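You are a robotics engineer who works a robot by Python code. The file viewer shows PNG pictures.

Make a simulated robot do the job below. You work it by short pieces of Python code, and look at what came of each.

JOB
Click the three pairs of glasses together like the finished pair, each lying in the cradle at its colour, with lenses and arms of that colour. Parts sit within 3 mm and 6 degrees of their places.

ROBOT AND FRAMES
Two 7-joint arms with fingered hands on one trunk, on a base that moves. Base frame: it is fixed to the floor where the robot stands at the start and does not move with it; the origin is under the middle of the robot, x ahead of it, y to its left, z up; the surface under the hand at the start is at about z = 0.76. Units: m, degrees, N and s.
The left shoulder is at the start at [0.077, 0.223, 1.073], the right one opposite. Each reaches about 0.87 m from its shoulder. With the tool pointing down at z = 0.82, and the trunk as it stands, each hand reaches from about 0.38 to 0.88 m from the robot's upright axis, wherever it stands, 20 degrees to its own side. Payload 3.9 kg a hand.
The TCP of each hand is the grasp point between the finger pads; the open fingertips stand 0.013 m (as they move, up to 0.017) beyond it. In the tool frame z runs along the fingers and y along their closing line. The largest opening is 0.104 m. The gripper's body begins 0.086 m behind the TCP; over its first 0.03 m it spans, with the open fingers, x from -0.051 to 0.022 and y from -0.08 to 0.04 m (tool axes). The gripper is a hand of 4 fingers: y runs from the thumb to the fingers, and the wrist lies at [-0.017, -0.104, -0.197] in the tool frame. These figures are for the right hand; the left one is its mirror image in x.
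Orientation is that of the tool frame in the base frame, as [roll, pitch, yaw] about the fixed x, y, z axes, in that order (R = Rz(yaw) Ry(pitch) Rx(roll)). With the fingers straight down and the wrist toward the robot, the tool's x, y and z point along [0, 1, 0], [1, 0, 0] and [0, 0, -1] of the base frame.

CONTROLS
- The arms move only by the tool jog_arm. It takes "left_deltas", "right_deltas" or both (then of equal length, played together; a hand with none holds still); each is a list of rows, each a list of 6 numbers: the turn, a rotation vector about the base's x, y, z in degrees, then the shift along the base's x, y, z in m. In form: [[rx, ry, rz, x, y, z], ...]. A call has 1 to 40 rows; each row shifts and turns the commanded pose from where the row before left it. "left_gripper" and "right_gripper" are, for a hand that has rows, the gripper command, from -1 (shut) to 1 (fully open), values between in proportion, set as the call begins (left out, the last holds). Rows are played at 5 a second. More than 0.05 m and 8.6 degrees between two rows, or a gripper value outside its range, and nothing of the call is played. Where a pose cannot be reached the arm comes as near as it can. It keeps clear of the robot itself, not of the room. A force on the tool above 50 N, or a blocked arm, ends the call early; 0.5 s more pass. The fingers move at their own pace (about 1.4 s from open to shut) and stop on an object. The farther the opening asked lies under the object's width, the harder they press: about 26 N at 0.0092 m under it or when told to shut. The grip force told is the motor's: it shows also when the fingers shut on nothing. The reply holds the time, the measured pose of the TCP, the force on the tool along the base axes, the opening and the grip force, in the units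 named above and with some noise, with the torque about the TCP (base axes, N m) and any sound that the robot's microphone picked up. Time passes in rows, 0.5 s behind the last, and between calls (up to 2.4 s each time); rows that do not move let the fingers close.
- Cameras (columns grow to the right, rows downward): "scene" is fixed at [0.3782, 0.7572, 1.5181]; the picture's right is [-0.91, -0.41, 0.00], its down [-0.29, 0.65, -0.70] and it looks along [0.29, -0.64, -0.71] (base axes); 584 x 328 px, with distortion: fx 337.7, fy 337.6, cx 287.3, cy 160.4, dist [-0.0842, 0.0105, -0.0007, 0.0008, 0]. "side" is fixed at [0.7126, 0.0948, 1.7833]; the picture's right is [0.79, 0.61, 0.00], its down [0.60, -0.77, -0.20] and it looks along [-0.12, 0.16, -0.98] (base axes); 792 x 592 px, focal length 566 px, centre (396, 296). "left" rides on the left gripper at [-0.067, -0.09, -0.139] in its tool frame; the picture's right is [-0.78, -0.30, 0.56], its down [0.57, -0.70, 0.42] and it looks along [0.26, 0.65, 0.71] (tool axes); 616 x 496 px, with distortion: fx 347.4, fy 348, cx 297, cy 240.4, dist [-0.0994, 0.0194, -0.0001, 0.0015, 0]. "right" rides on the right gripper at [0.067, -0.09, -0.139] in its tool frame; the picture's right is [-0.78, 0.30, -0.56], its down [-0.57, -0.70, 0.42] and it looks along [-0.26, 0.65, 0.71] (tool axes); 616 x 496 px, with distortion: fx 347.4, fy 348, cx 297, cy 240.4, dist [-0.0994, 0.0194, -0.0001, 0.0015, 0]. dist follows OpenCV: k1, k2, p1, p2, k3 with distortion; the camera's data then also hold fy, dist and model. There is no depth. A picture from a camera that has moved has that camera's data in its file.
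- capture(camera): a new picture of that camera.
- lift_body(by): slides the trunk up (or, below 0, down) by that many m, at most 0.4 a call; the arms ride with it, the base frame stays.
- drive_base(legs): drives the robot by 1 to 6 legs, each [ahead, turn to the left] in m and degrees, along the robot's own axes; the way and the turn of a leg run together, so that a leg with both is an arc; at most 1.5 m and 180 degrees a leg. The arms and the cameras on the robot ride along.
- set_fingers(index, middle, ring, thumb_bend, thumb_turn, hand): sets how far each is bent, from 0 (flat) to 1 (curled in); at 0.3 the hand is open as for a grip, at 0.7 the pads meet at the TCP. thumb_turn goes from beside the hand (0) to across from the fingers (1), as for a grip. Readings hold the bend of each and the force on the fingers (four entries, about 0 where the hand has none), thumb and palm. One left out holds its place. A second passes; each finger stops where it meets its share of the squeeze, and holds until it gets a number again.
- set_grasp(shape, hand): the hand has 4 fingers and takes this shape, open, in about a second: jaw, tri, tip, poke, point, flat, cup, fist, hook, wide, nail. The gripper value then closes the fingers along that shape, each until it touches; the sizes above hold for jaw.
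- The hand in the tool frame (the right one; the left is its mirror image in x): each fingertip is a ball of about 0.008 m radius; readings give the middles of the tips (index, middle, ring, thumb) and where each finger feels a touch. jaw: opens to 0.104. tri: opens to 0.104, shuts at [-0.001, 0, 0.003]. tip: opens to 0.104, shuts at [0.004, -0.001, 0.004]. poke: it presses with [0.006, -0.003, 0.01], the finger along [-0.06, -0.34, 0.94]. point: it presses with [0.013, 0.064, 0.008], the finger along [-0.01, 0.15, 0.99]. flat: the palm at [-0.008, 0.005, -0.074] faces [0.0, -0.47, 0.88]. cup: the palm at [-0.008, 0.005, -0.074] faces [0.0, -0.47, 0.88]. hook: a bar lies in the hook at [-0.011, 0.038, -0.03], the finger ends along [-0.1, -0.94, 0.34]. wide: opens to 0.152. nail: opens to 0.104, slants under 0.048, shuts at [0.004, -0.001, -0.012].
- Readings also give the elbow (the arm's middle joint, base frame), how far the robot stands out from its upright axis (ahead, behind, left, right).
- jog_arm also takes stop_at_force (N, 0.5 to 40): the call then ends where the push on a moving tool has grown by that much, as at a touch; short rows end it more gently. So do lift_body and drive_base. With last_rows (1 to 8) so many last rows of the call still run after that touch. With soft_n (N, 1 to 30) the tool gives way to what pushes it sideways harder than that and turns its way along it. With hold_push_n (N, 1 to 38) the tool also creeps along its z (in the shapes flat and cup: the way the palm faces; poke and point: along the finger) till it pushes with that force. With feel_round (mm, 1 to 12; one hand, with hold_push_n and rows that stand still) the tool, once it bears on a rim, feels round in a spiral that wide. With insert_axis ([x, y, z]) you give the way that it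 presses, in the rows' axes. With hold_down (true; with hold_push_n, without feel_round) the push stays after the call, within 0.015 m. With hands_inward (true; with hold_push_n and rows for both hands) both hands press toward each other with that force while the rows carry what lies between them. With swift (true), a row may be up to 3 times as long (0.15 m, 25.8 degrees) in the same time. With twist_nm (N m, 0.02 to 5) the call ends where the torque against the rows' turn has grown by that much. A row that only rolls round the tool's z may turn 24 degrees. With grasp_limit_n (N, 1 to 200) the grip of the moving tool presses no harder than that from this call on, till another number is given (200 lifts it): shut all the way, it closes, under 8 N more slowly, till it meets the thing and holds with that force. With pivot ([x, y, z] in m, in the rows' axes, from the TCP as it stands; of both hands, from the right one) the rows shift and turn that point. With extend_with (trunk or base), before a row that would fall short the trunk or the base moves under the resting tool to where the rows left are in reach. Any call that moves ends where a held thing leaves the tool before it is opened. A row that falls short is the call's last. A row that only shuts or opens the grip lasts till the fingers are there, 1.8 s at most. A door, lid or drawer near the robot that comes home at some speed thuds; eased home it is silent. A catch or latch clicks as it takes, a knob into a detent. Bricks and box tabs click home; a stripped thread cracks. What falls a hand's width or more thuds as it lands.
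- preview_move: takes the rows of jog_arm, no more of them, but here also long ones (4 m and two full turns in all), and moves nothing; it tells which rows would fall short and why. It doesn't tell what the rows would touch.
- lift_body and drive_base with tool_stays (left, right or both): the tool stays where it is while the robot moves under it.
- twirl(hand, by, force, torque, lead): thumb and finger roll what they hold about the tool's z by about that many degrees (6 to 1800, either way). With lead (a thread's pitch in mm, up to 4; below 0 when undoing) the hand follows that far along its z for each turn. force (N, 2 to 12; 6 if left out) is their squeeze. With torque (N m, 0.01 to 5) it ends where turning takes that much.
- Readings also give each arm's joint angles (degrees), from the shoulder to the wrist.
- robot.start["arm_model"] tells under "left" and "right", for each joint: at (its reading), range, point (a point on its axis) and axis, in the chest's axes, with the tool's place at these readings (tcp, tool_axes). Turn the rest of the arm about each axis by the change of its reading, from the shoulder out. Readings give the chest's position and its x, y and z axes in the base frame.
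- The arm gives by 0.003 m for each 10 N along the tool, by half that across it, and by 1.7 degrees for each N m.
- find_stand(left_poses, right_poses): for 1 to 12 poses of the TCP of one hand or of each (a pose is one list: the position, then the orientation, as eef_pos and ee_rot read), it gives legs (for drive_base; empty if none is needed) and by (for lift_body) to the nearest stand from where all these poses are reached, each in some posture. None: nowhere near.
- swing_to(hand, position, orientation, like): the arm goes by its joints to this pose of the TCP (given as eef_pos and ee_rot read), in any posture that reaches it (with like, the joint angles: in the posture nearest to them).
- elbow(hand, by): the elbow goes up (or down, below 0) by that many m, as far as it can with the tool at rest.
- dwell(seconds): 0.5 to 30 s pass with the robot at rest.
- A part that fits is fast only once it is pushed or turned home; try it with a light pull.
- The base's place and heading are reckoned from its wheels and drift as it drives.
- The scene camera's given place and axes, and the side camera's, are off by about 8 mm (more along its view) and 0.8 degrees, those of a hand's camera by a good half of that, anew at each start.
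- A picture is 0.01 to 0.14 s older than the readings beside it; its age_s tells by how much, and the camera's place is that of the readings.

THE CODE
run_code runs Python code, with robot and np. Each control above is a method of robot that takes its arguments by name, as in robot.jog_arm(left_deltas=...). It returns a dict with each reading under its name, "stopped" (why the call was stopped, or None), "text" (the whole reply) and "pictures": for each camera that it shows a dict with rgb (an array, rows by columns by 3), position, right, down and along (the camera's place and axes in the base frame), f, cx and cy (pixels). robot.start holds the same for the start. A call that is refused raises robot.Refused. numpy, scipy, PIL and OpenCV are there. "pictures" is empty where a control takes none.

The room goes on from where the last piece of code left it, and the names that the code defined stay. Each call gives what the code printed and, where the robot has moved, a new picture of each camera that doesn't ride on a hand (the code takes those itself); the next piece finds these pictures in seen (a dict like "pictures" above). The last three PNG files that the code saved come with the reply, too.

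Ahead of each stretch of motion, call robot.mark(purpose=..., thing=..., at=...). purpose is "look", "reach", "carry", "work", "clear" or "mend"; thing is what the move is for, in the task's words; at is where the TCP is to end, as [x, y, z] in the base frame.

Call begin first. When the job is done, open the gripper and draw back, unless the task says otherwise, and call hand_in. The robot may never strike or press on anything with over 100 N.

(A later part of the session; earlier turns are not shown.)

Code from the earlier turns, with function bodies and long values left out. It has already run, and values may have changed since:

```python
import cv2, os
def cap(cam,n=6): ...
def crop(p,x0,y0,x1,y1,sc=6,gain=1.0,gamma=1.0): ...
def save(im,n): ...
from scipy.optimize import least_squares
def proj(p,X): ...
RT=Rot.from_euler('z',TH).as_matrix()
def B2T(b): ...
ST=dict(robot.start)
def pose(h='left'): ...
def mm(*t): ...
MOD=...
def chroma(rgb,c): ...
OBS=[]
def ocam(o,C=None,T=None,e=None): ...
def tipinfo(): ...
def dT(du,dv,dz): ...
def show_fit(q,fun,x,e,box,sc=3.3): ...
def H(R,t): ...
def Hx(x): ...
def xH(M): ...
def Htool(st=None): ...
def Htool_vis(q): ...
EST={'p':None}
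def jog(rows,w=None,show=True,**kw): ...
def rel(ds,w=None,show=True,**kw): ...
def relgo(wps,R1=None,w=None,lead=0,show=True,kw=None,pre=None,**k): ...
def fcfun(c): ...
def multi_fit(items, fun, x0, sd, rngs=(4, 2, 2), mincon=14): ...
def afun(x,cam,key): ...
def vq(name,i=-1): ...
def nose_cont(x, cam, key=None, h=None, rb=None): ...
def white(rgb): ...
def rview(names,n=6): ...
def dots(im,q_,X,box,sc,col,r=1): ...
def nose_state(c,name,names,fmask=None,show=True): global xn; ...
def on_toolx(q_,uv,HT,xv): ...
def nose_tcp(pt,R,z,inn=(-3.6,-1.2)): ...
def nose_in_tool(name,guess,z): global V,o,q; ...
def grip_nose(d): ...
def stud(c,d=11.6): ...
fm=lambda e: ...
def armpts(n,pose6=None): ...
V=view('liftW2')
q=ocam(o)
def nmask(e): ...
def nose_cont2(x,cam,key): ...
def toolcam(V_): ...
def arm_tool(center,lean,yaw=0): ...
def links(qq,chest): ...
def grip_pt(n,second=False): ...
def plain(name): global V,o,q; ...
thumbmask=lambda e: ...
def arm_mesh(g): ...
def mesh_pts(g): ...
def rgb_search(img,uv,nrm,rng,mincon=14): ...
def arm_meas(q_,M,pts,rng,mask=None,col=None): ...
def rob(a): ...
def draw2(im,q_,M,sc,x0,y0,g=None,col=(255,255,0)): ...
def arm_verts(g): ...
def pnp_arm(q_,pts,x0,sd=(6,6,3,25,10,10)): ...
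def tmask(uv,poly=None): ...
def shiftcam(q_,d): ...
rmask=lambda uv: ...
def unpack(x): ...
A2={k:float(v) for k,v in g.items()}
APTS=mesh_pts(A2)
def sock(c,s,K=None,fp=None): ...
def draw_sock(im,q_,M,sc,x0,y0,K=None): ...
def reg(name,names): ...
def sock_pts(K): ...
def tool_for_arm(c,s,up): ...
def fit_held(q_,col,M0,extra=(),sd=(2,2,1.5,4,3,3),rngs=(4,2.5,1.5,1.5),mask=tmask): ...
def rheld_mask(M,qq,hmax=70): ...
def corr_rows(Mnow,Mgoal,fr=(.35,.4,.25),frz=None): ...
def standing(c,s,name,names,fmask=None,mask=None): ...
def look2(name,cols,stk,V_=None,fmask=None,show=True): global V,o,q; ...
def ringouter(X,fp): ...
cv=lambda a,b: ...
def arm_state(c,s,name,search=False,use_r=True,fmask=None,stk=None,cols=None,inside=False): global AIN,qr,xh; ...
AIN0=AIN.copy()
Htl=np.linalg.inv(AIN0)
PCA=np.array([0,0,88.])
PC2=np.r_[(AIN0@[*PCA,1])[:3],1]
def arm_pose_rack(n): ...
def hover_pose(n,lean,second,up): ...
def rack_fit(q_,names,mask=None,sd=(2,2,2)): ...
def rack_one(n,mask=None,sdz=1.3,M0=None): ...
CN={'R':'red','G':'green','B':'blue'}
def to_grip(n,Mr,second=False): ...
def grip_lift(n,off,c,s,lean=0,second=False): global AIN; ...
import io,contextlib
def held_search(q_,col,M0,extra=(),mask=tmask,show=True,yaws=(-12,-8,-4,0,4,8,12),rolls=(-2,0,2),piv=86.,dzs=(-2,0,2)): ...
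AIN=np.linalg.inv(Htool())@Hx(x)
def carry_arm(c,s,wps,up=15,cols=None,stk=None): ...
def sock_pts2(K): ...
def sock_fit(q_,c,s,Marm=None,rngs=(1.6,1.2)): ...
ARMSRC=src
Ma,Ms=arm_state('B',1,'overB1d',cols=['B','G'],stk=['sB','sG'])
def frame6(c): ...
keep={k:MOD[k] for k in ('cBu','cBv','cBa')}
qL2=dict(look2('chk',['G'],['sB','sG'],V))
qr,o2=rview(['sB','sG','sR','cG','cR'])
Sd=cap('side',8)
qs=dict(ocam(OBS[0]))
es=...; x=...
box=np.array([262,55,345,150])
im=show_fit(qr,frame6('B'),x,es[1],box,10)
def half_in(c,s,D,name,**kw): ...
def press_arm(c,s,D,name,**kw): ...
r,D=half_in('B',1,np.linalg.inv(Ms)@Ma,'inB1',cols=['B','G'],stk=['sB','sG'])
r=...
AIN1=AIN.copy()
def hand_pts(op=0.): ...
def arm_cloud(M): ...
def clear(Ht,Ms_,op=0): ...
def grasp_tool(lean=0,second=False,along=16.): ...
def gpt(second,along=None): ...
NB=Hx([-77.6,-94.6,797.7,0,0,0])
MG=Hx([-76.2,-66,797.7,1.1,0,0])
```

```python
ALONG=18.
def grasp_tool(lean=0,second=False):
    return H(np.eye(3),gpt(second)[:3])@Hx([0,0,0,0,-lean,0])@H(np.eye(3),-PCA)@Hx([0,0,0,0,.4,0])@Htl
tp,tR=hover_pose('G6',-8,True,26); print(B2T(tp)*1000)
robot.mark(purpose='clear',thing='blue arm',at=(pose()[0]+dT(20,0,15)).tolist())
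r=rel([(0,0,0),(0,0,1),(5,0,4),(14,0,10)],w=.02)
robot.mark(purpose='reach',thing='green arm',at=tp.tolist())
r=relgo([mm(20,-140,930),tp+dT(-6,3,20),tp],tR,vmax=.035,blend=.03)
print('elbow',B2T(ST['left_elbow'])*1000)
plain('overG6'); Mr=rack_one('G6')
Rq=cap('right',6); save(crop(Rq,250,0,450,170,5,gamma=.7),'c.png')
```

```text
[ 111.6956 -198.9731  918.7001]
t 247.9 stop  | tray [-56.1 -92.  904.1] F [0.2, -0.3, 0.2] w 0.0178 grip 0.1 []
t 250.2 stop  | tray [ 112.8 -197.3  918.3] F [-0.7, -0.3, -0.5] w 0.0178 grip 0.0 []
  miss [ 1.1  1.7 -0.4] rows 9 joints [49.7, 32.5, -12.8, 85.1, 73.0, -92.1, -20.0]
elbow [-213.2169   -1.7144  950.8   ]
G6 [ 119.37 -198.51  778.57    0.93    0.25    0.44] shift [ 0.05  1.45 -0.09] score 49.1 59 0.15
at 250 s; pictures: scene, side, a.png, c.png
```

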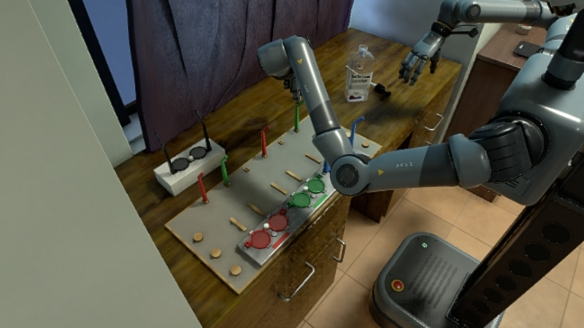

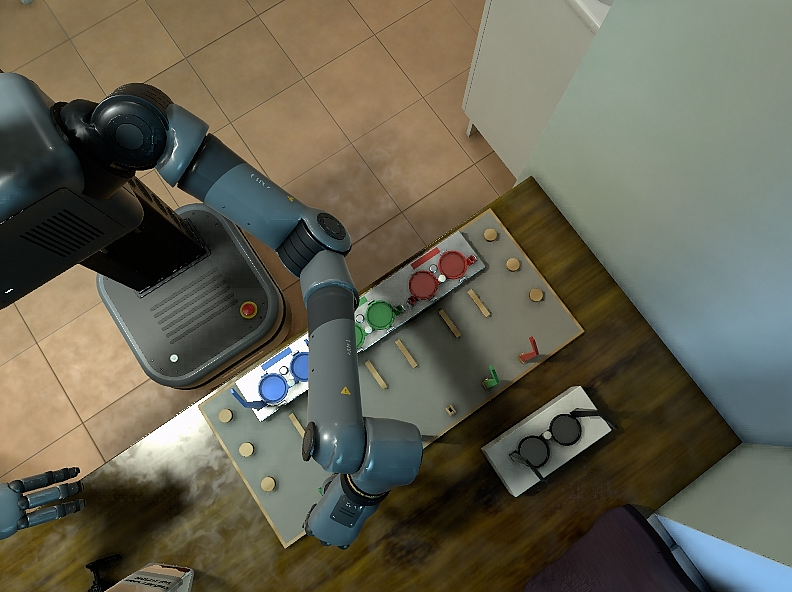

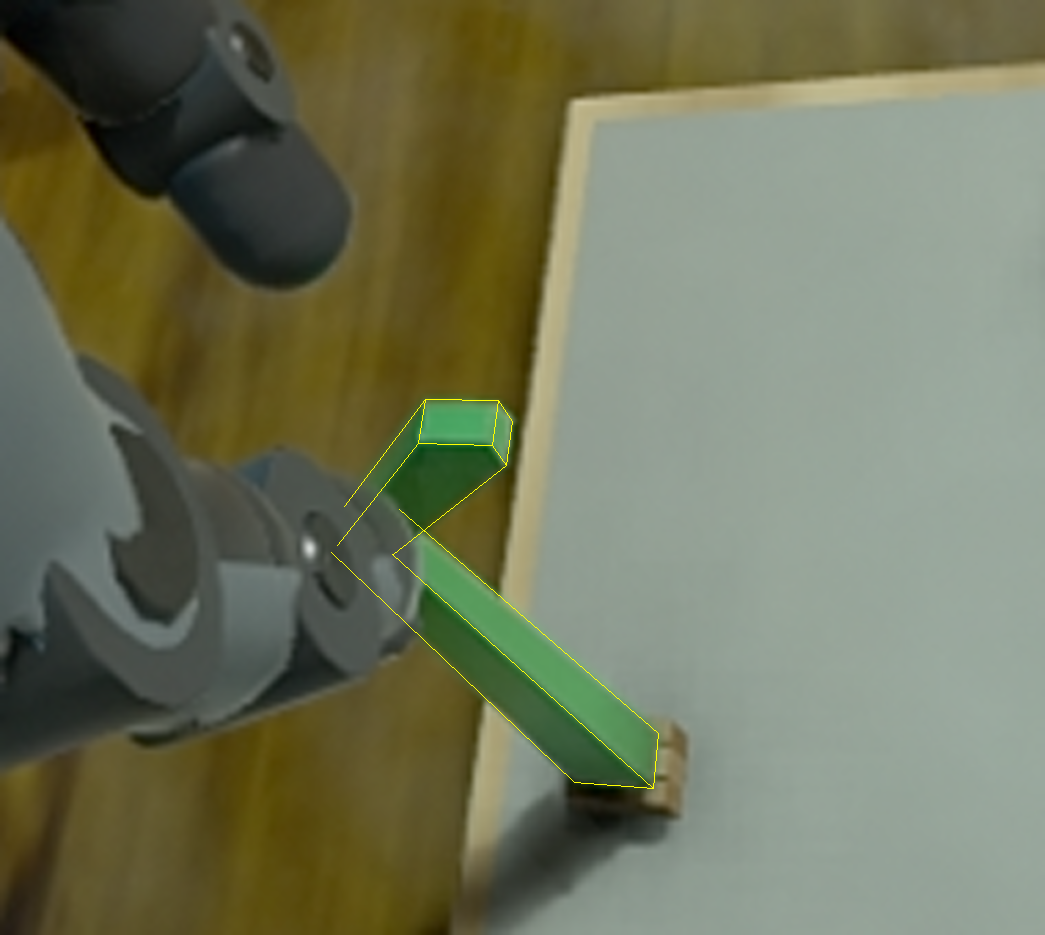

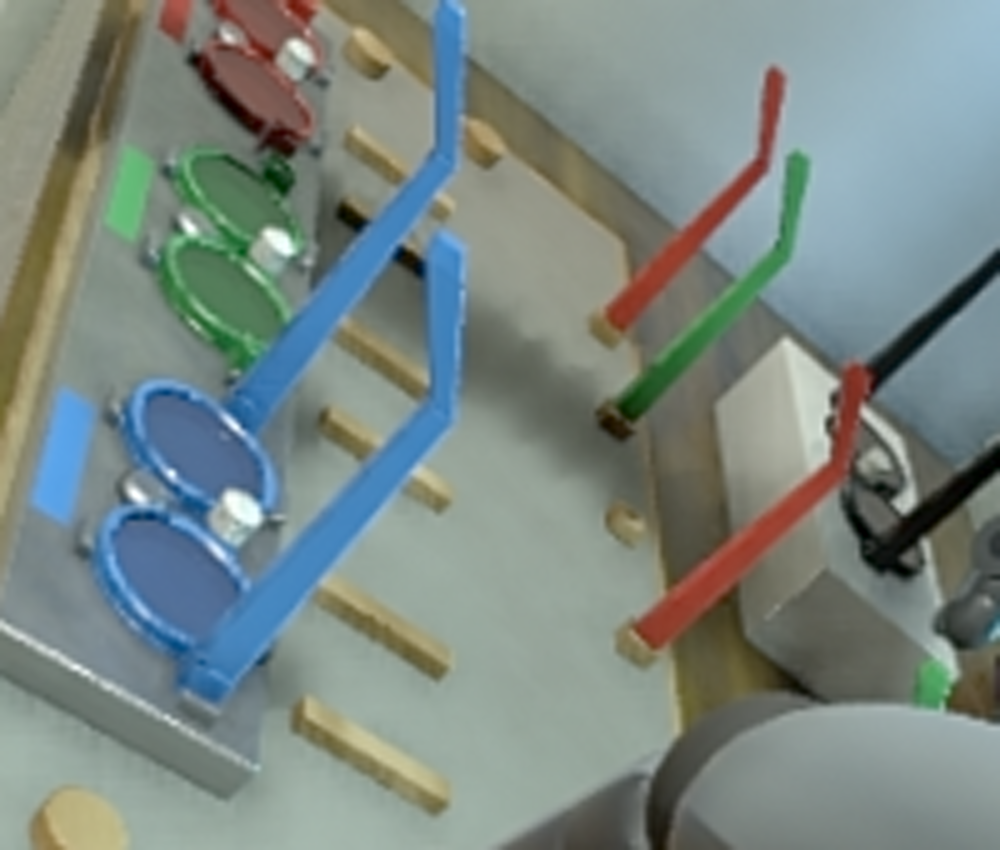

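```python
THUMB_OPEN=np.array([[250,300],[270,300],[285,312],[300,310],[316,314],[327,327],[327,345],[318,356],[250,385]],np.float32)
Mr,off=to_grip('G6',Mr,True)
print('pinch in arm frame',np.round((np.linalg.inv(Mr)@Htool()@PC2)[:3],2))
```

```text
to grip [ -1.1  -1.2 -25.5]
t 251.6 stop  | tray [ 112.  -200.5  894.7] F [0.2, -0.4, -1.1] w 0.0178 grip 0.0 []
G6 [ 120.22 -199.5   778.18    1.64    0.29    0.43] shift [ 0.91  0.46 -0.48] score 38.0 45 0.14
grip point - pinch [ 0.51  0.86 -2.32]
pinch in arm frame [-12.35  -0.83 111.61]
at 252 s; pictures: scene, side, a.png
```

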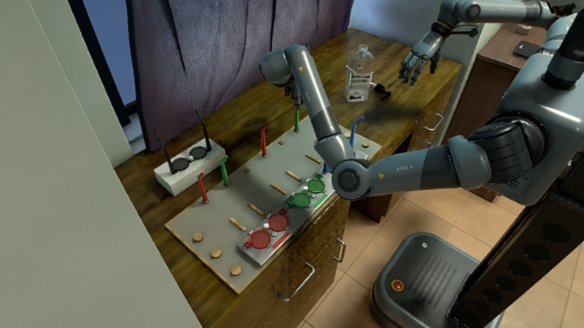

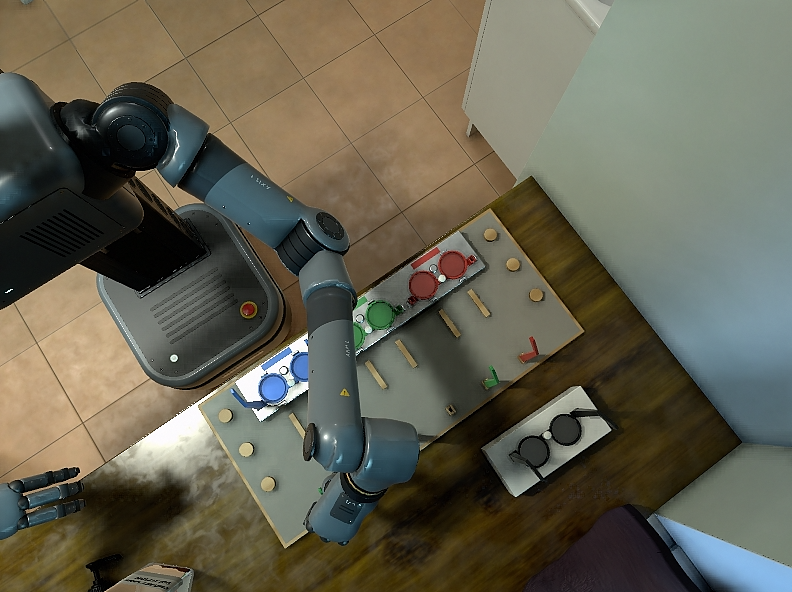

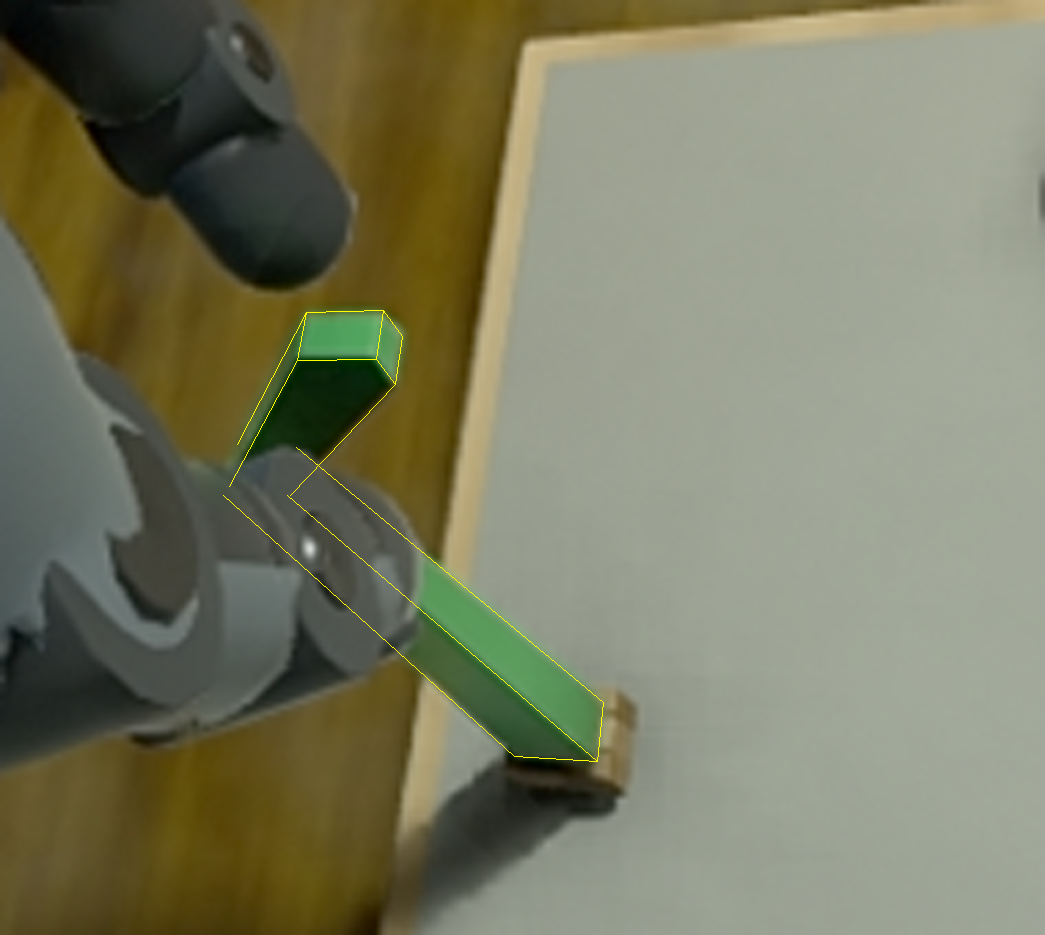

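```python
ok=grip_lift('G6',np.array([0,.3,-4.2]),'G',-1,-8,True)
print('real pinch in arm frame',np.round((np.linalg.inv(AIN)@[-2.6,-1.2,3,1])[:3],2))
```

```text
t 252.2 stop  | tray [ 112.2 -199.4  889.5] F [-0.1, -0.8, -0.5] w 0.0178 grip 0.1 []
t 253.5 stop  | tray [ 112.1 -199.4  889.5] F [-0.1, 0.8, 0.3] w 0.0 grip 10.0 []
  tips I [ 108.8 -209.   887.4] T [ 109.9 -192.2  885.5] mid [ 109.3 -200.6  886.5] yaw -93.7 dist 16.9 tool [-0.0073, 0.0064, 0.0036] [0.0023, -0.0075, 0.0033] ff [8.5, 0.1, 0.1, 0.0, 8.6, 0.1]
t 254.8 stop  | tray [ 112.4 -200.1  912.4] F [0.3, 0.3, 0.2] w 0.0 grip 9.5 []
  tips I [ 109.  -209.7  910.3] T [ 110.1 -193.   908.4] mid [ 109.6 -201.3  909.4] yaw -93.7 dist 16.9 tool [-0.0073, 0.0064, 0.0036] [0.0023, -0.0075, 0.0033] ff [9.8, 0.0, 0.0, 0.0, 9.8, 0.1]
scores [np.float64(56.2), np.float64(55.3), np.float64(54.9), np.float64(54.5)] yaws [np.float64(-5.2), np.float64(-5.5), np.float64(-5.3), np.float64(-5.4)]
held [ 120.82 -207.78  798.8    -5.41    1.41   -1.64] sd [0.46 0.32 1.21 0.55 0.15 0.13] [51] 0.11
pinch in arm frame [-15.25   2.33 108.51]
real pinch in arm frame [-14.96   2.7  110.78]
at 255 s; pictures: scene, side, a.png
```

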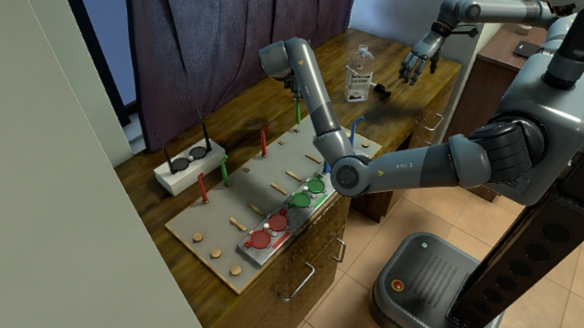

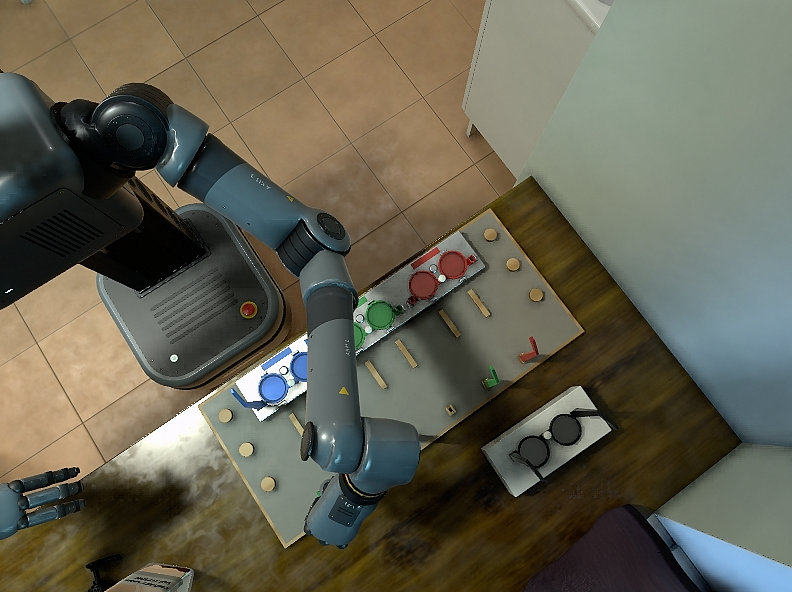

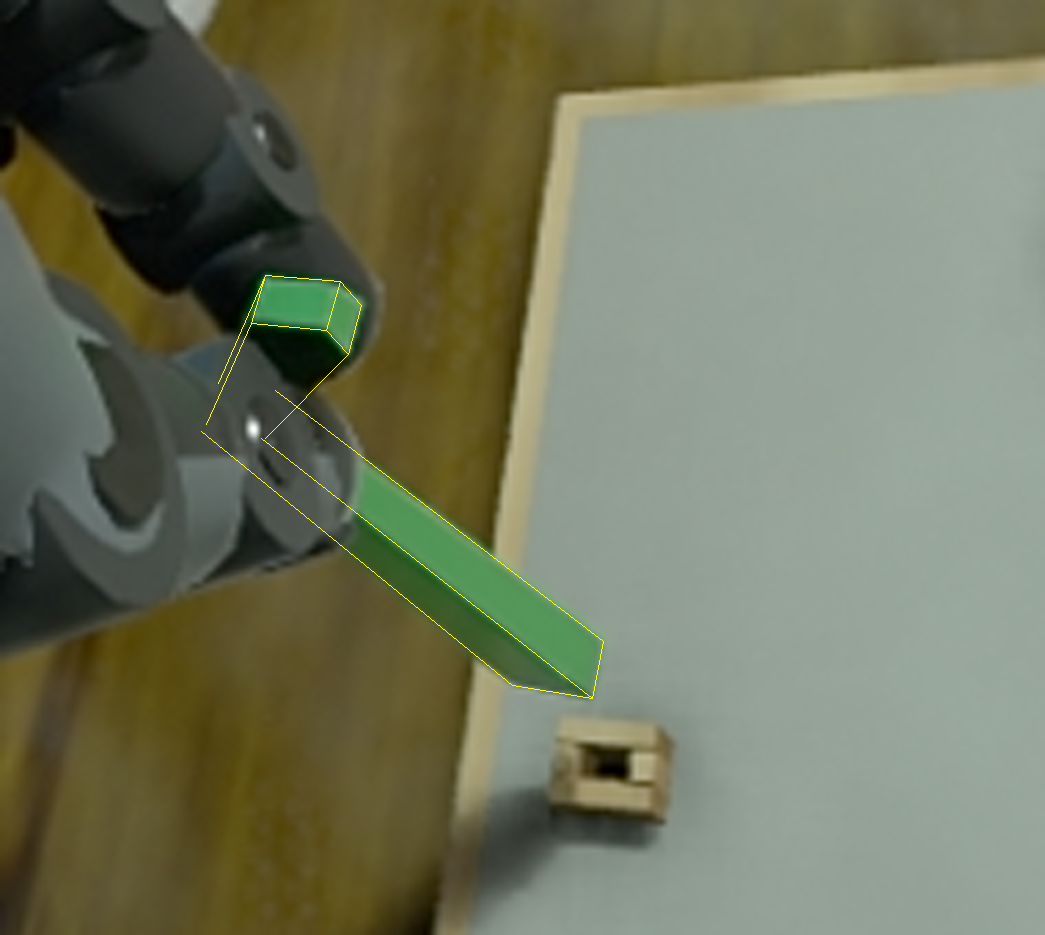

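```python
print((np.linalg.inv(AIN1)@[-3.9,-2.1,2.9,1])[:3],(np.linalg.inv(AIN0)@[-3.3,-1.45,3.9,1])[:3])
YOFF=np.mean([(np.linalg.inv(AIN1)@[-3.9,-2.1,2.9,1])[1],(np.linalg.inv(AIN0)@[-3.3,-1.45,3.9,1])[1]]); print(YOFF)
def tipmid(): return np.r_[(np.array(ST['left_fingertips'][0])+ST['left_fingertips'][3])*500,1]
def fit_held(q_,col,M0,extra=(),sd=(2,2,1.5,4,3,3),rngs=(4,2.5,1.5,1.5),mask=tmask,pinch=None):
    x0=xH(M0); x=x0.copy(); X=APTS[0]; sd=np.array(sd,float)
    pinch=(mask is tmask and ST['left_grip_force']>4) if pinch is None else pinch; pm=Htool_vis(q_)@tipmid()
    for rng in rngs:
        its=[(q_,mask)]+list(extra); ms=[arm_meas(qq,Hx(x),APTS,rng,mk_,col) for qq,mk_ in its]
        def f(x):
            M=Hx(x); a=[((proj(it[0],X[ok]@M[:3,:3].T+M[:3,3])-e[ok])*nr[ok]).sum(1)/.35 for it,(e,nr,ok) in zip(its,ms) if ok.any()]
            return np.r_[rob(np.concatenate(a)),[((M[:3,1]@(pm[:3]-M[:3,3]))-YOFF)/.25 if pinch else 0],(x-x0)/sd]
        s=least_squares(f,x); x=s.x
    print('held',np.round(x,2),'sd',np.round(np.sqrt(np.diag(np.linalg.inv(s.jac.T@s.jac))),2),[int(m[2].sum()) for m in ms],round(float(np.median(np.abs(s.fun[:-7])))*.35,2),'pinch',np.round((np.linalg.inv(Hx(x))@pm)[:3],1))
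    return x,ms
x,ms=fit_held(q,'G',Hx([119.3,-205.8,802,-5,1.4,-1.6]),sd=(4,4,3,5,4,4))
AIN=np.linalg.inv(Htool())@Hx(x)
box=np.array([250,230,440,400]); im=crop(q,*box,5.5,gamma=.75); draw2(im,q,Hx(x),5.5,*box[:2]); save(im,'a.png')
tp,tR=tool_for_arm('G',-1,15); Ht=H(RT.T@tR,B2T(tp)*1000); print(np.round(Ht[:3,3],1),clear(Ht,[NB]),[clear(H(np.eye(3),[du,0,dz])@Ht,[NB]) for du,dz in((10,2),(20,4),(0,-15))])
```

```text
[-2.284   0.2098 88.7609] [-0.6414  0.1547 89.3919]
0.18223508891208828
held [ 119.05 -206.52  803.73   -6.23    0.91   -1.98] sd [0.28 0.22 0.7  0.58 0.12 0.12] [48] 0.18 pinch [-11.7   0.5 105.5]
[-85.1 -64.2 921.4] 10.0 [np.float64(15.1), np.float64(21.3), np.float64(5.1)]
at 255 s; pictures: a.png
```

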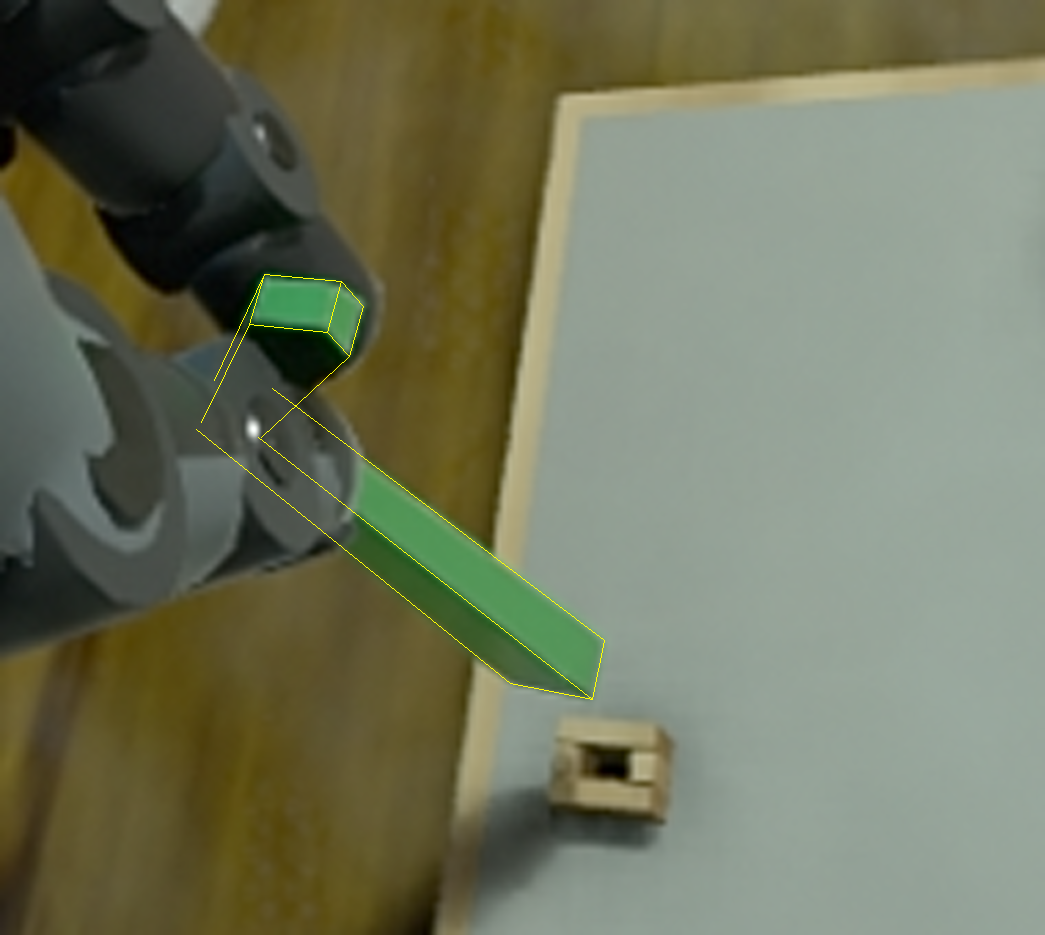

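```python
def carry_arm(c,s,wps,up=15,cols=None,stk=None,dyaw=0,use_r=True):
    Ht=sock(c,s)@Hx([0,0,up,dyaw,0,0])@np.linalg.inv(AIN); tp,tR=mm(*Ht[:3,3]),RT@Ht[:3,:3]; EST['p']=pose()[0]
    r=relgo([mm(*w_) for w_ in wps]+[tp],tR,vmax=.028,rspan=(.1,.8)); tipinfo(); print('elbow',np.round(B2T(ST['left_elbow'])*1000))
    return arm_state(c,s,'over%s%d'%(c,s),search=True,cols=cols,stk=stk,use_r=use_r)
ARMSRC=ARMSRC.replace("held_search(q,c,M0) if search else held_search(q,c,M0,yaws=(-7,0,7),rolls=(0,))","held_search(q,c,M0,rolls=(-1.5,1.5),piv=PIVZ) if search else held_search(q,c,M0,yaws=(-7,0,7),rolls=(0,),piv=PIVZ)"); exec(ARMSRC); PIVZ=107
MOD['cGu'],MOD['cGv'],MOD['cGa']=-89.1,.4,1.1
Ma,Ms=carry_arm('G',-1,[(60,-160,934),(-25,-61,932)],up=16,cols=['G','B'],stk=['sB','sG'],dyaw=-4)
save(crop(q,0,0,616,496,1.6,gamma=.75),'b.png')
```

```text
t 257.7 stop  | tray [-85.1 -64.5 921.8] F [0.8, 0.0, -0.1] w 0.0 grip 10.2 []
  miss [ 0.1 -1.  -0.6] rows 13 joints [8.9, 50.6, 17.0, 128.5, 90.6, -98.0, -13.6]
  tips I [-87.9 -74.2 919.4] T [-89.8 -57.8 919.1] mid [-88.8 -66.  919.2] yaw -83.4 dist 16.5 tool [-0.0073, 0.0064, 0.0036] [0.0002, -0.0083, 0.0024] ff [10.8, 0.0, 0.0, 0.1, 10.7, 0.0]
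elbow [-392.  117.  905.]
overG-1 TCP shift [-1.59  0.19  0.35] rot [ 0.04 -0.06 -0.05] frames [ -88.62    0.49    0.93  -88.66 -162.27   -0.55] sd [0.17 0.19 0.21 0.16 0.22 0.19] {'sB': 24, 'sG': 16} [36, 48] 0.23
scores [np.float64(47.1), np.float64(44.7), np.float64(44.5), np.float64(43.7)] yaws [np.float64(4.0), np.float64(4.0), np.float64(4.1), np.float64(3.8)]
held [-85.06 -65.19 811.4    4.01   3.54   0.25] sd [0.27 0.16 0.58 0.51 0.11 0.1 ] [49] 0.24 pinch [-12.    0.3 107.7]
socket seen by left, shift [-0.18 -0.24] 6
socket seen by right, shift [-2.98 -1.33] 22
frame seen by right, shift [-0.53  0.83] 36
held [-85.12 -65.15 811.63   3.94   3.52   0.24] sd [0.23 0.14 0.51 0.5  0.11 0.1 ] [50, 5] 0.25 pinch [-11.9   0.2 107.4]
ARM in socket frame [-9.17  0.77 13.93  3.01  3.52  0.24] peg tip [-9.66  0.78  5.95]
at 258 s; pictures: scene, side, a.png, b.png
```

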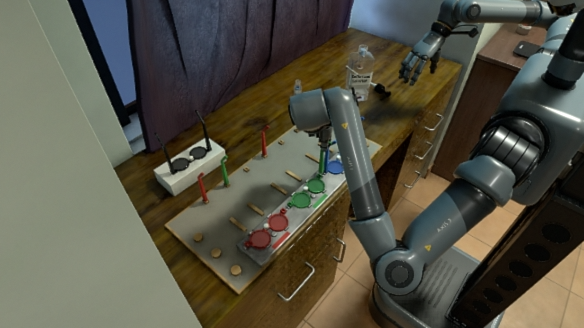

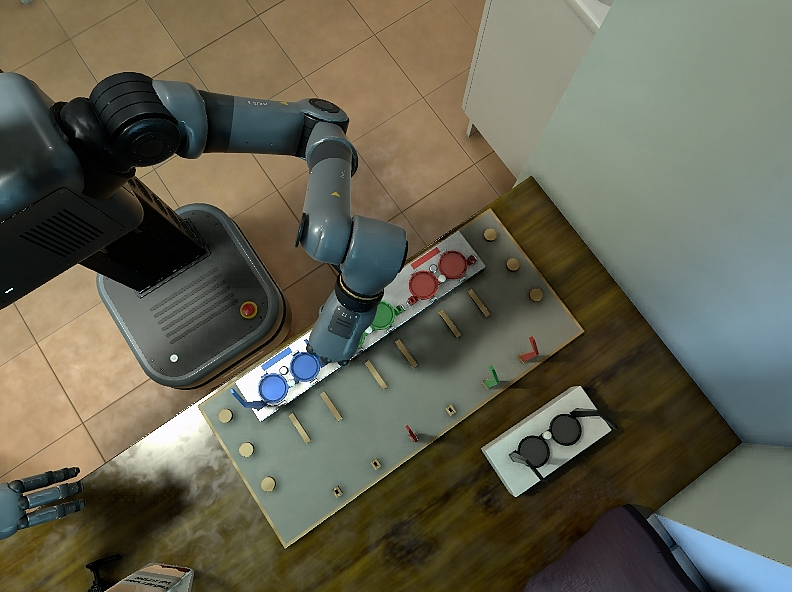

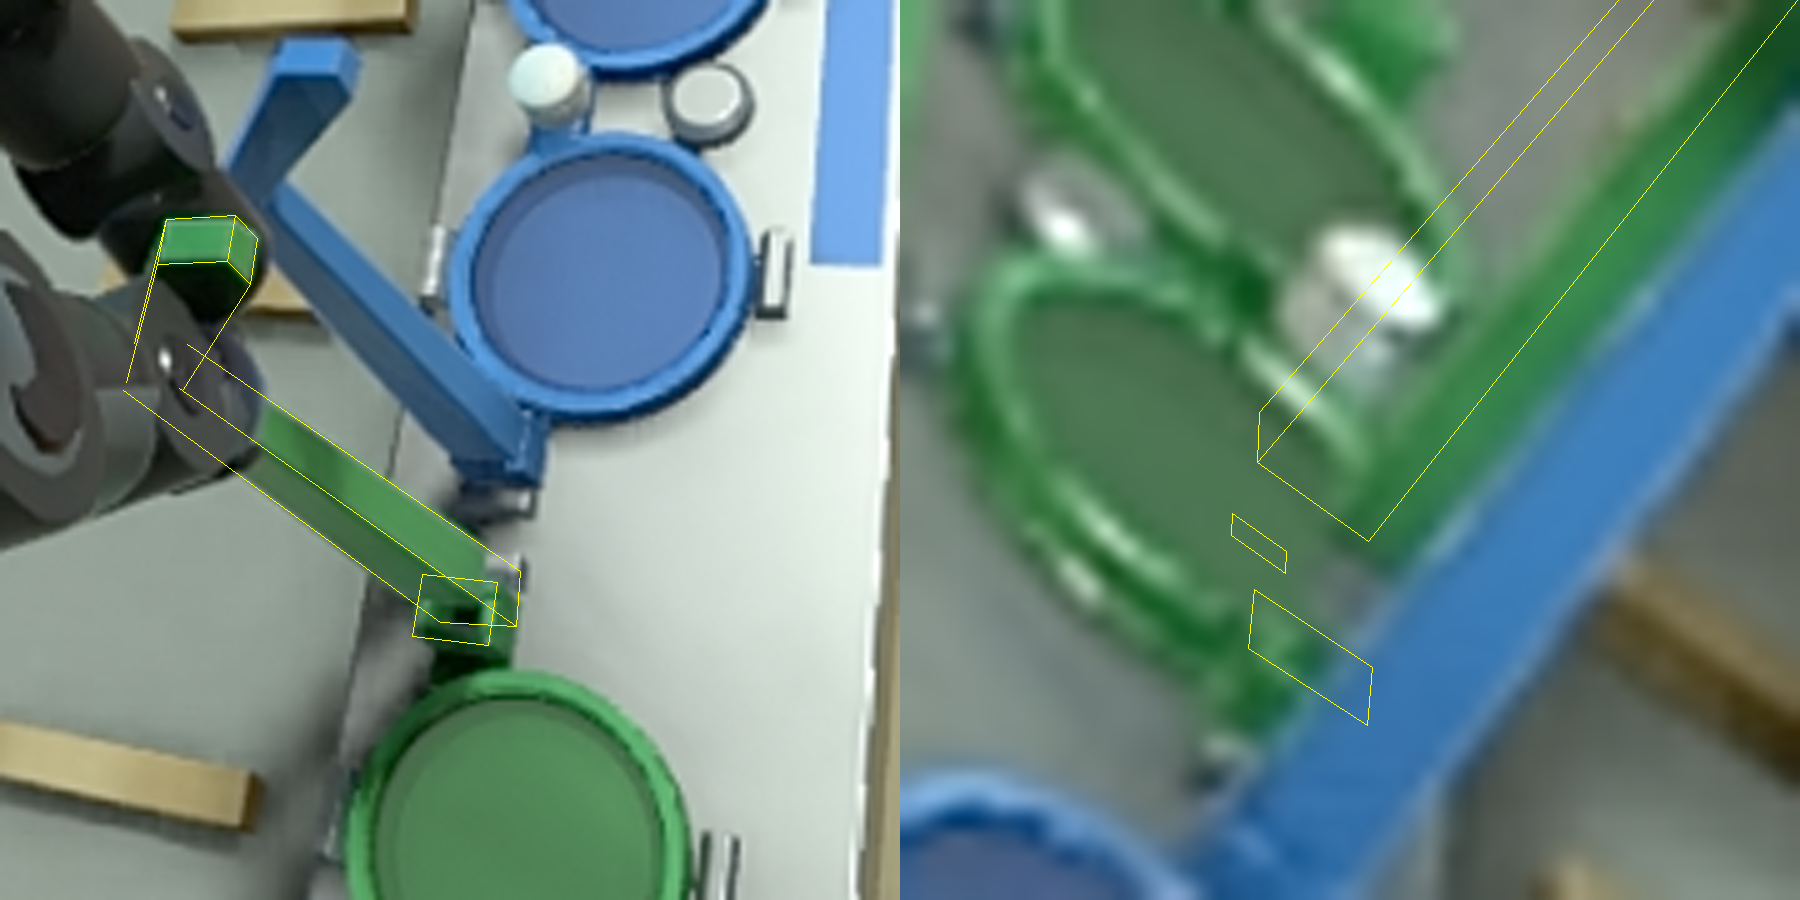

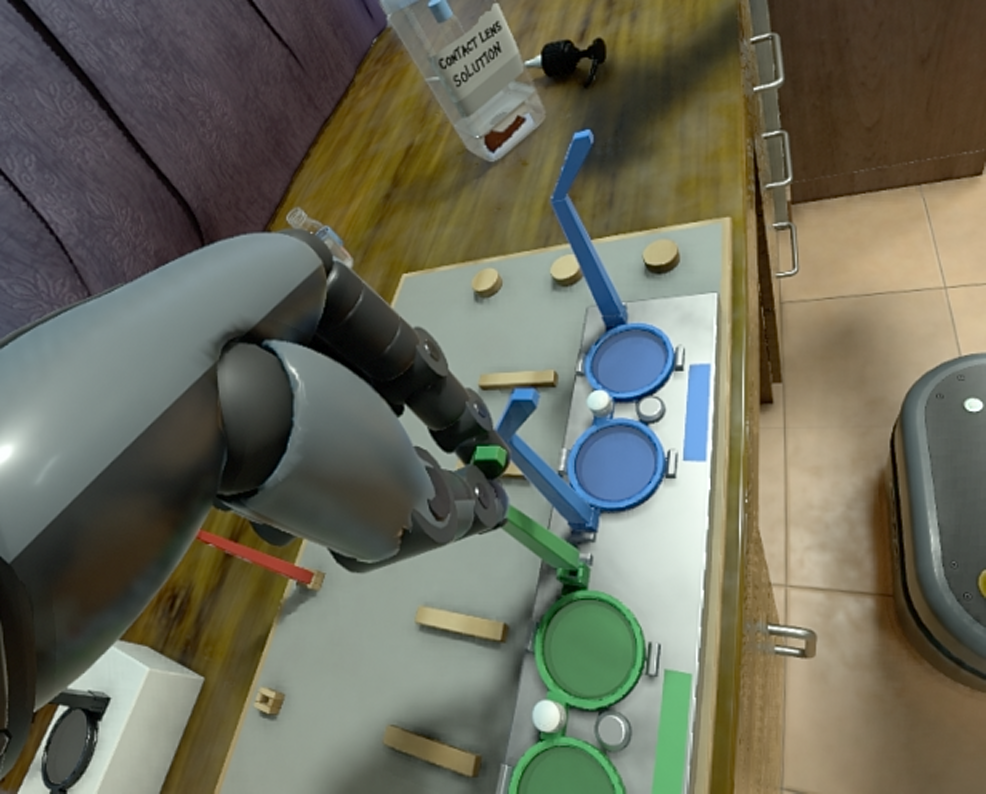

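```python
def held_search(q_,col,M0,extra=(),mask=tmask,show=True,yaws=(-10,-5,0,5,10),rolls=(-2,0,2),piv=86.,dzs=(0,),pits=(-2,0,2)):
    X=APTS[0]; Pv=H(np.eye(3),[-11.5 if piv>100 else 0,0,piv]); Pi=np.linalg.inv(Pv); out=[]; wt=np.where((X[:,2]>115),2.,1.)+2*(X[:,2]<.5)
    for dy in yaws:
      for dr in rolls:
        for dp in pits:
          for dz in dzs:
            with contextlib.redirect_stdout(io.StringIO()):
                try: x,ms=fit_held(q_,col,M0@Pv@Hx([0,0,dz,dy,dp,dr])@Pi,sd=(3,3,1.5,6,1.5,3),rngs=(4,2,1.5),mask=mask)
                except Exception: continue
            M=Hx(x); e,nr,ok=ms[0]; a=((proj(q_,X[ok]@M[:3,:3].T+M[:3,3])-e[ok])*nr[ok]).sum(1); out.append(((np.exp(-.5*(a/.45)**2)*wt[ok]).sum(),x))
    out.sort(key=lambda t:-t[0]); print('scores',[float(round(t[0],1)) for t in out[:4]],'yaw/pitch',[np.round(t[1][3:5],1).tolist() for t in out[:4]])
    return fit_held(q_,col,Hx(out[0][1]),extra,sd=(3,3,2,4,3,3),rngs=(2,1.5,1.5),mask=mask)
AIN=np.linalg.inv(Htool_vis(q))@Hx([-77.5,-66.5,813,4,0,0])
Ma,Ms=arm_state('G',-1,'overG-1b',search=True,cols=['G','B'],stk=['sB','sG'],use_r=False)
qr,o2=rview(['sB','sG','sR','cG','cB']); box=np.array([285,35,335,85]); im=crop(qr,*box,18,gamma=.75); draw2(im,qr,Ma,18,*box[:2]); draw_sock(im,qr,Ms,18,*box[:2]); draw2(im,qr,sock('B',1),18,*box[:2],col=(255,0,255)); save(im,'b.png')
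```

```text
overG-1b TCP shift [-1.63  0.23  0.47] rot [ 0.05 -0.07 -0.05] frames [ -88.56    0.5     0.88  -88.47 -162.57   -0.52] sd [0.17 0.19 0.21 0.16 0.22 0.19] {'sB': 24, 'sG': 16} [36, 50] 0.26
scores [58.3, 53.0, 52.8, 51.5] yaw/pitch [[3.9, 3.5], [4.0, 1.8], [3.9, 1.8], [3.8, 0.9]]
held [-85.08 -65.17 811.54   4.01   3.53   0.24] sd [0.27 0.16 0.58 0.51 0.11 0.1 ] [49] 0.22 pinch [-12.    0.3 107.6]
socket seen by left, shift [-0.16 -0.23] 6
ARM in socket frame [-9.13  0.74 13.84  3.13  3.53  0.24] peg tip [-9.63  0.75  5.86]
at 258 s; pictures: a.png, b.png
```

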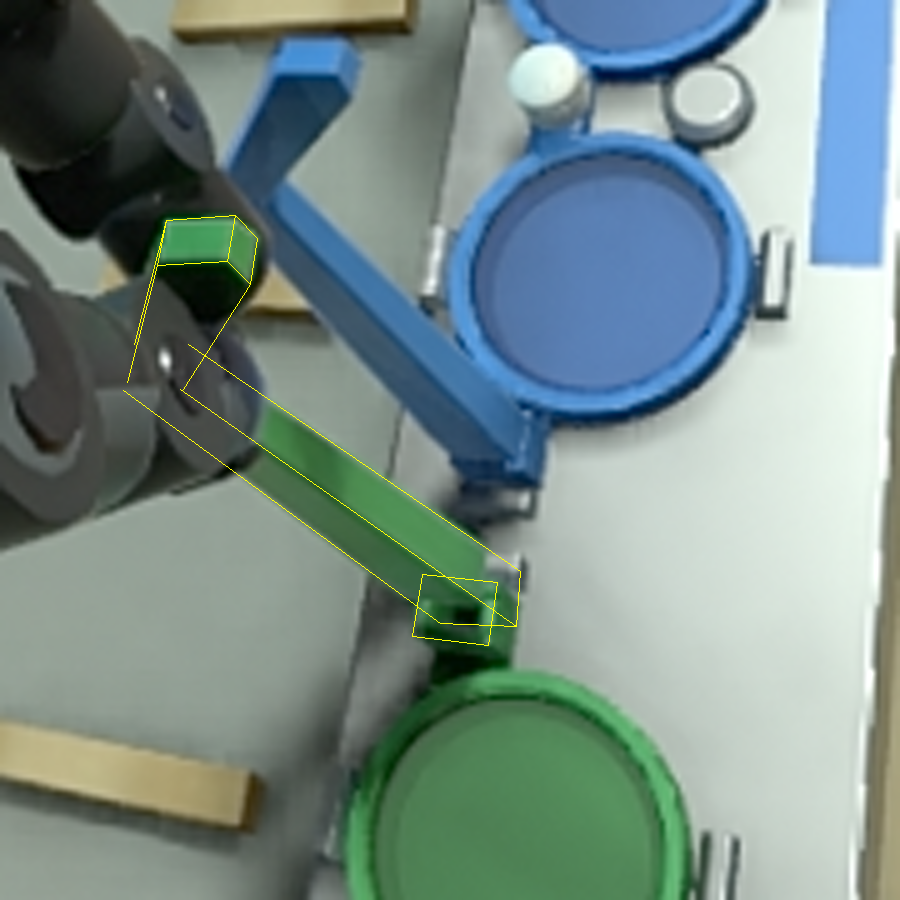

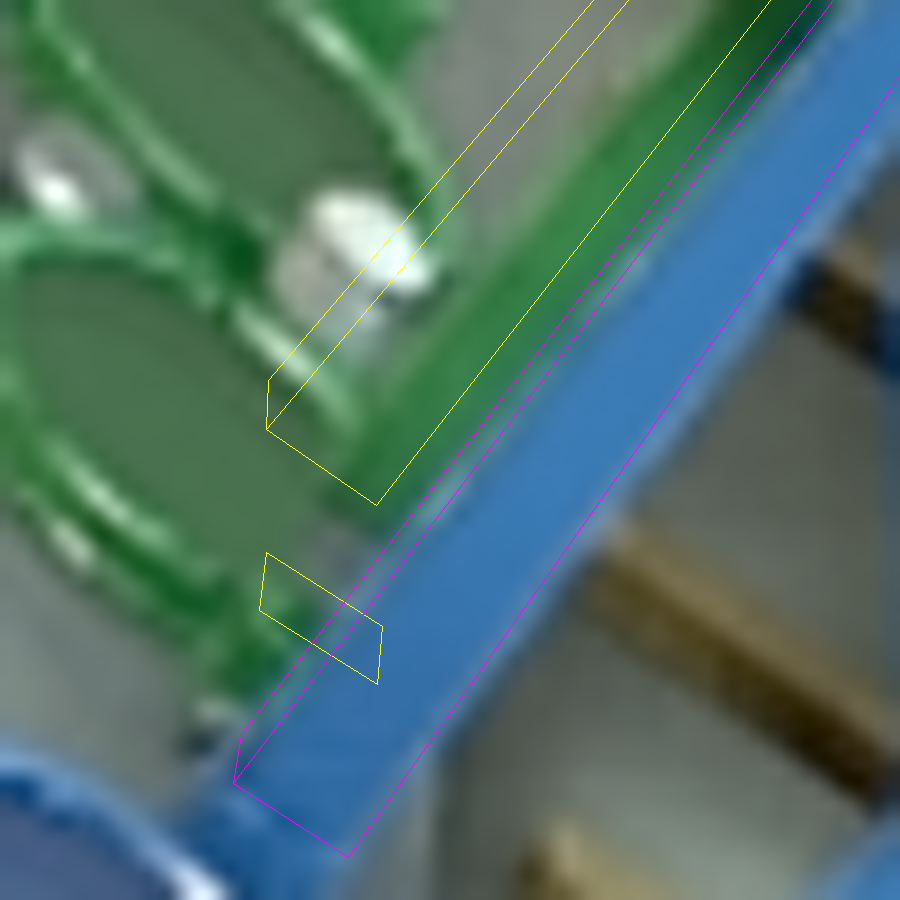

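```python
box=np.array([335,330,380,375]); im=crop(q,*box,22,gamma=.6)
for k in range(335,381,5): cv2.putText(im,str(k),(int((k-335+.5)*22)-12,14),0,.45,(255,255,0),1); cv2.line(im,(int((k-335+.5)*22),16),(int((k-335+.5)*22),26),(255,255,0),1)
for k in range(330,376,5): cv2.putText(im,str(k),(14,int((k-330+.5)*22)+4),0,.45,(255,255,0),1); cv2.line(im,(0,int((k-330+.5)*22)),(10,int((k-330+.5)*22)),(255,255,0),1)
save(im,'a.png')
```

```text
at 258 s; pictures: a.png
```

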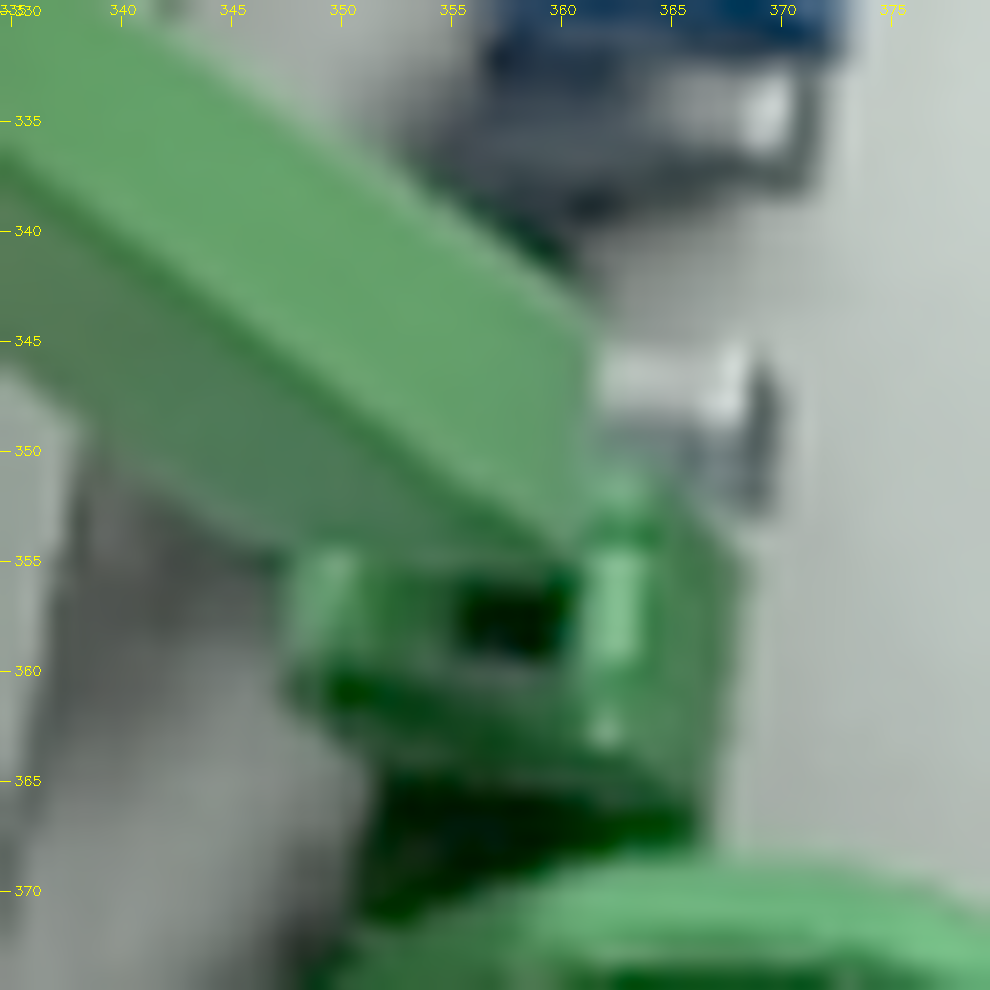

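```python
vv=arm_verts(A2); Mw=Hx([-85.08,-65.17,811.54,4.01,3.53,.24]); pk={k:proj(q,(Mw@[*vv[k],1])[:3])[0] for k in('p1+','p2+','p3+','p1-','p2-','p3-')}
pk.update({'a--':(361.7,344.2),'a-+':(360.8,355.3),'a++':(345.6,354.3)})
x=pnp_arm(q,pk,np.array([-77.5,-66.5,812,4,0,0.]),sd=(6,6,1,25,10,10))
x,ms=fit_held(q,'G',Hx(x),sd=(3,3,2,4,3,3),rngs=(1.5,1.2,1.2)); AIN=np.linalg.inv(Htool_vis(q))@Hx(x)
def held_search(q_,col,M0,extra=(),mask=tmask,show=True,yaws=(-10,-5,0,5,10),rolls=(-2,0,2),piv=86.,dzs=(0,),pits=(-1,0,1)):
    X=APTS[0]; Pv=H(np.eye(3),[-11.5 if piv>100 else 0,0,piv]); Pi=np.linalg.inv(Pv); out=[]; wt=np.where((X[:,2]>115),2.,1.)+1*(X[:,2]<.5); p0=xH(M0)[4]
    for dy in yaws:
      for dr in rolls:
        for dp in pits:
          for dz in dzs:
            with contextlib.redirect_stdout(io.StringIO()):
                try: x,ms=fit_held(q_,col,M0@Pv@Hx([0,0,dz,dy,dp,dr])@Pi,sd=(3,3,1.5,6,1.,3),rngs=(3,1.8,1.3),mask=mask)
                except Exception: continue
            M=Hx(x); e,nr,ok=ms[0]; a=((proj(q_,X[ok]@M[:3,:3].T+M[:3,3])-e[ok])*nr[ok]).sum(1); out.append(((np.exp(-.5*(a/.45)**2)*wt[ok]).sum()-1.5*(x[4]-p0)**2,x))
    out.sort(key=lambda t:-t[0]); print('scores',[float(round(t[0],1)) for t in out[:4]],'yaw/pitch',[np.round(t[1][3:5],1).tolist() for t in out[:4]])
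    return fit_held(q_,col,Hx(out[0][1]),extra,sd=(3,3,2,4,2,3),rngs=(1.5,1.2,1.2),mask=mask)
Ma,Ms=arm_state('G',-1,'overG-1c',cols=['G','B'],stk=['sB','sG'],use_r=False)
def rcheck(Ma,Ms,c,others=()):
    global qr
    qr,o2=rview(['sB','sG','sR','cG','cB']); a=proj(qr,Ms[:3,3])[0].astype(int); box=np.array([a[0]-20,max(a[1]-32,0),a[0]+30,max(a[1]-32,0)+50]); im=crop(qr,*box,18,gamma=.75); draw2(im,qr,Ma,18,*box[:2]); draw_sock(im,qr,Ms,18,*box[:2]); draw_sock(im,qr,Ma@H(np.eye(3),[0,0,-8]),18,*box[:2],dict(a=6,b=3.6))
    for M in others: draw2(im,qr,M,18,*box[:2],col=(255,0,255))
    save(im,'b.png')
rcheck(Ma,Ms,'G',[sock('B',1)])
```

```text
pnp [-79.1 -67.9 812.    4.    1.   -1.1] rms 0.15
held [-79.73 -67.71 813.16   3.83   0.95  -1.24] sd [0.31 0.18 0.61 0.54 0.12 0.13] [49] 0.25 pinch [-12.3   0.4 106.4]
overG-1c TCP shift [-1.63  0.22  0.47] rot [ 0.06 -0.07 -0.05] frames [ -88.55    0.49    0.85  -88.45 -162.64   -0.52] sd [0.17 0.19 0.21 0.16 0.22 0.19] {'sB': 24, 'sG': 16} [36, 50] 0.26
scores [48.8, 48.8, 48.5, 48.5] yaw/pitch [[4.1, 1.8], [4.1, 1.8], [3.8, 0.9], [3.7, 1.0]]
held [-81.5  -66.96 812.75   4.04   1.77  -0.87] sd [0.3  0.18 0.61 0.55 0.11 0.12] [49] 0.25 pinch [-12.1   0.2 106.7]
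socket seen by left, shift [-0.14  0.09] 15
ARM in socket frame [-5.43 -1.18 15.05  3.19  1.77 -0.87] peg tip [-5.67 -1.31  7.06]
at 258 s; pictures: a.png, b.png
```

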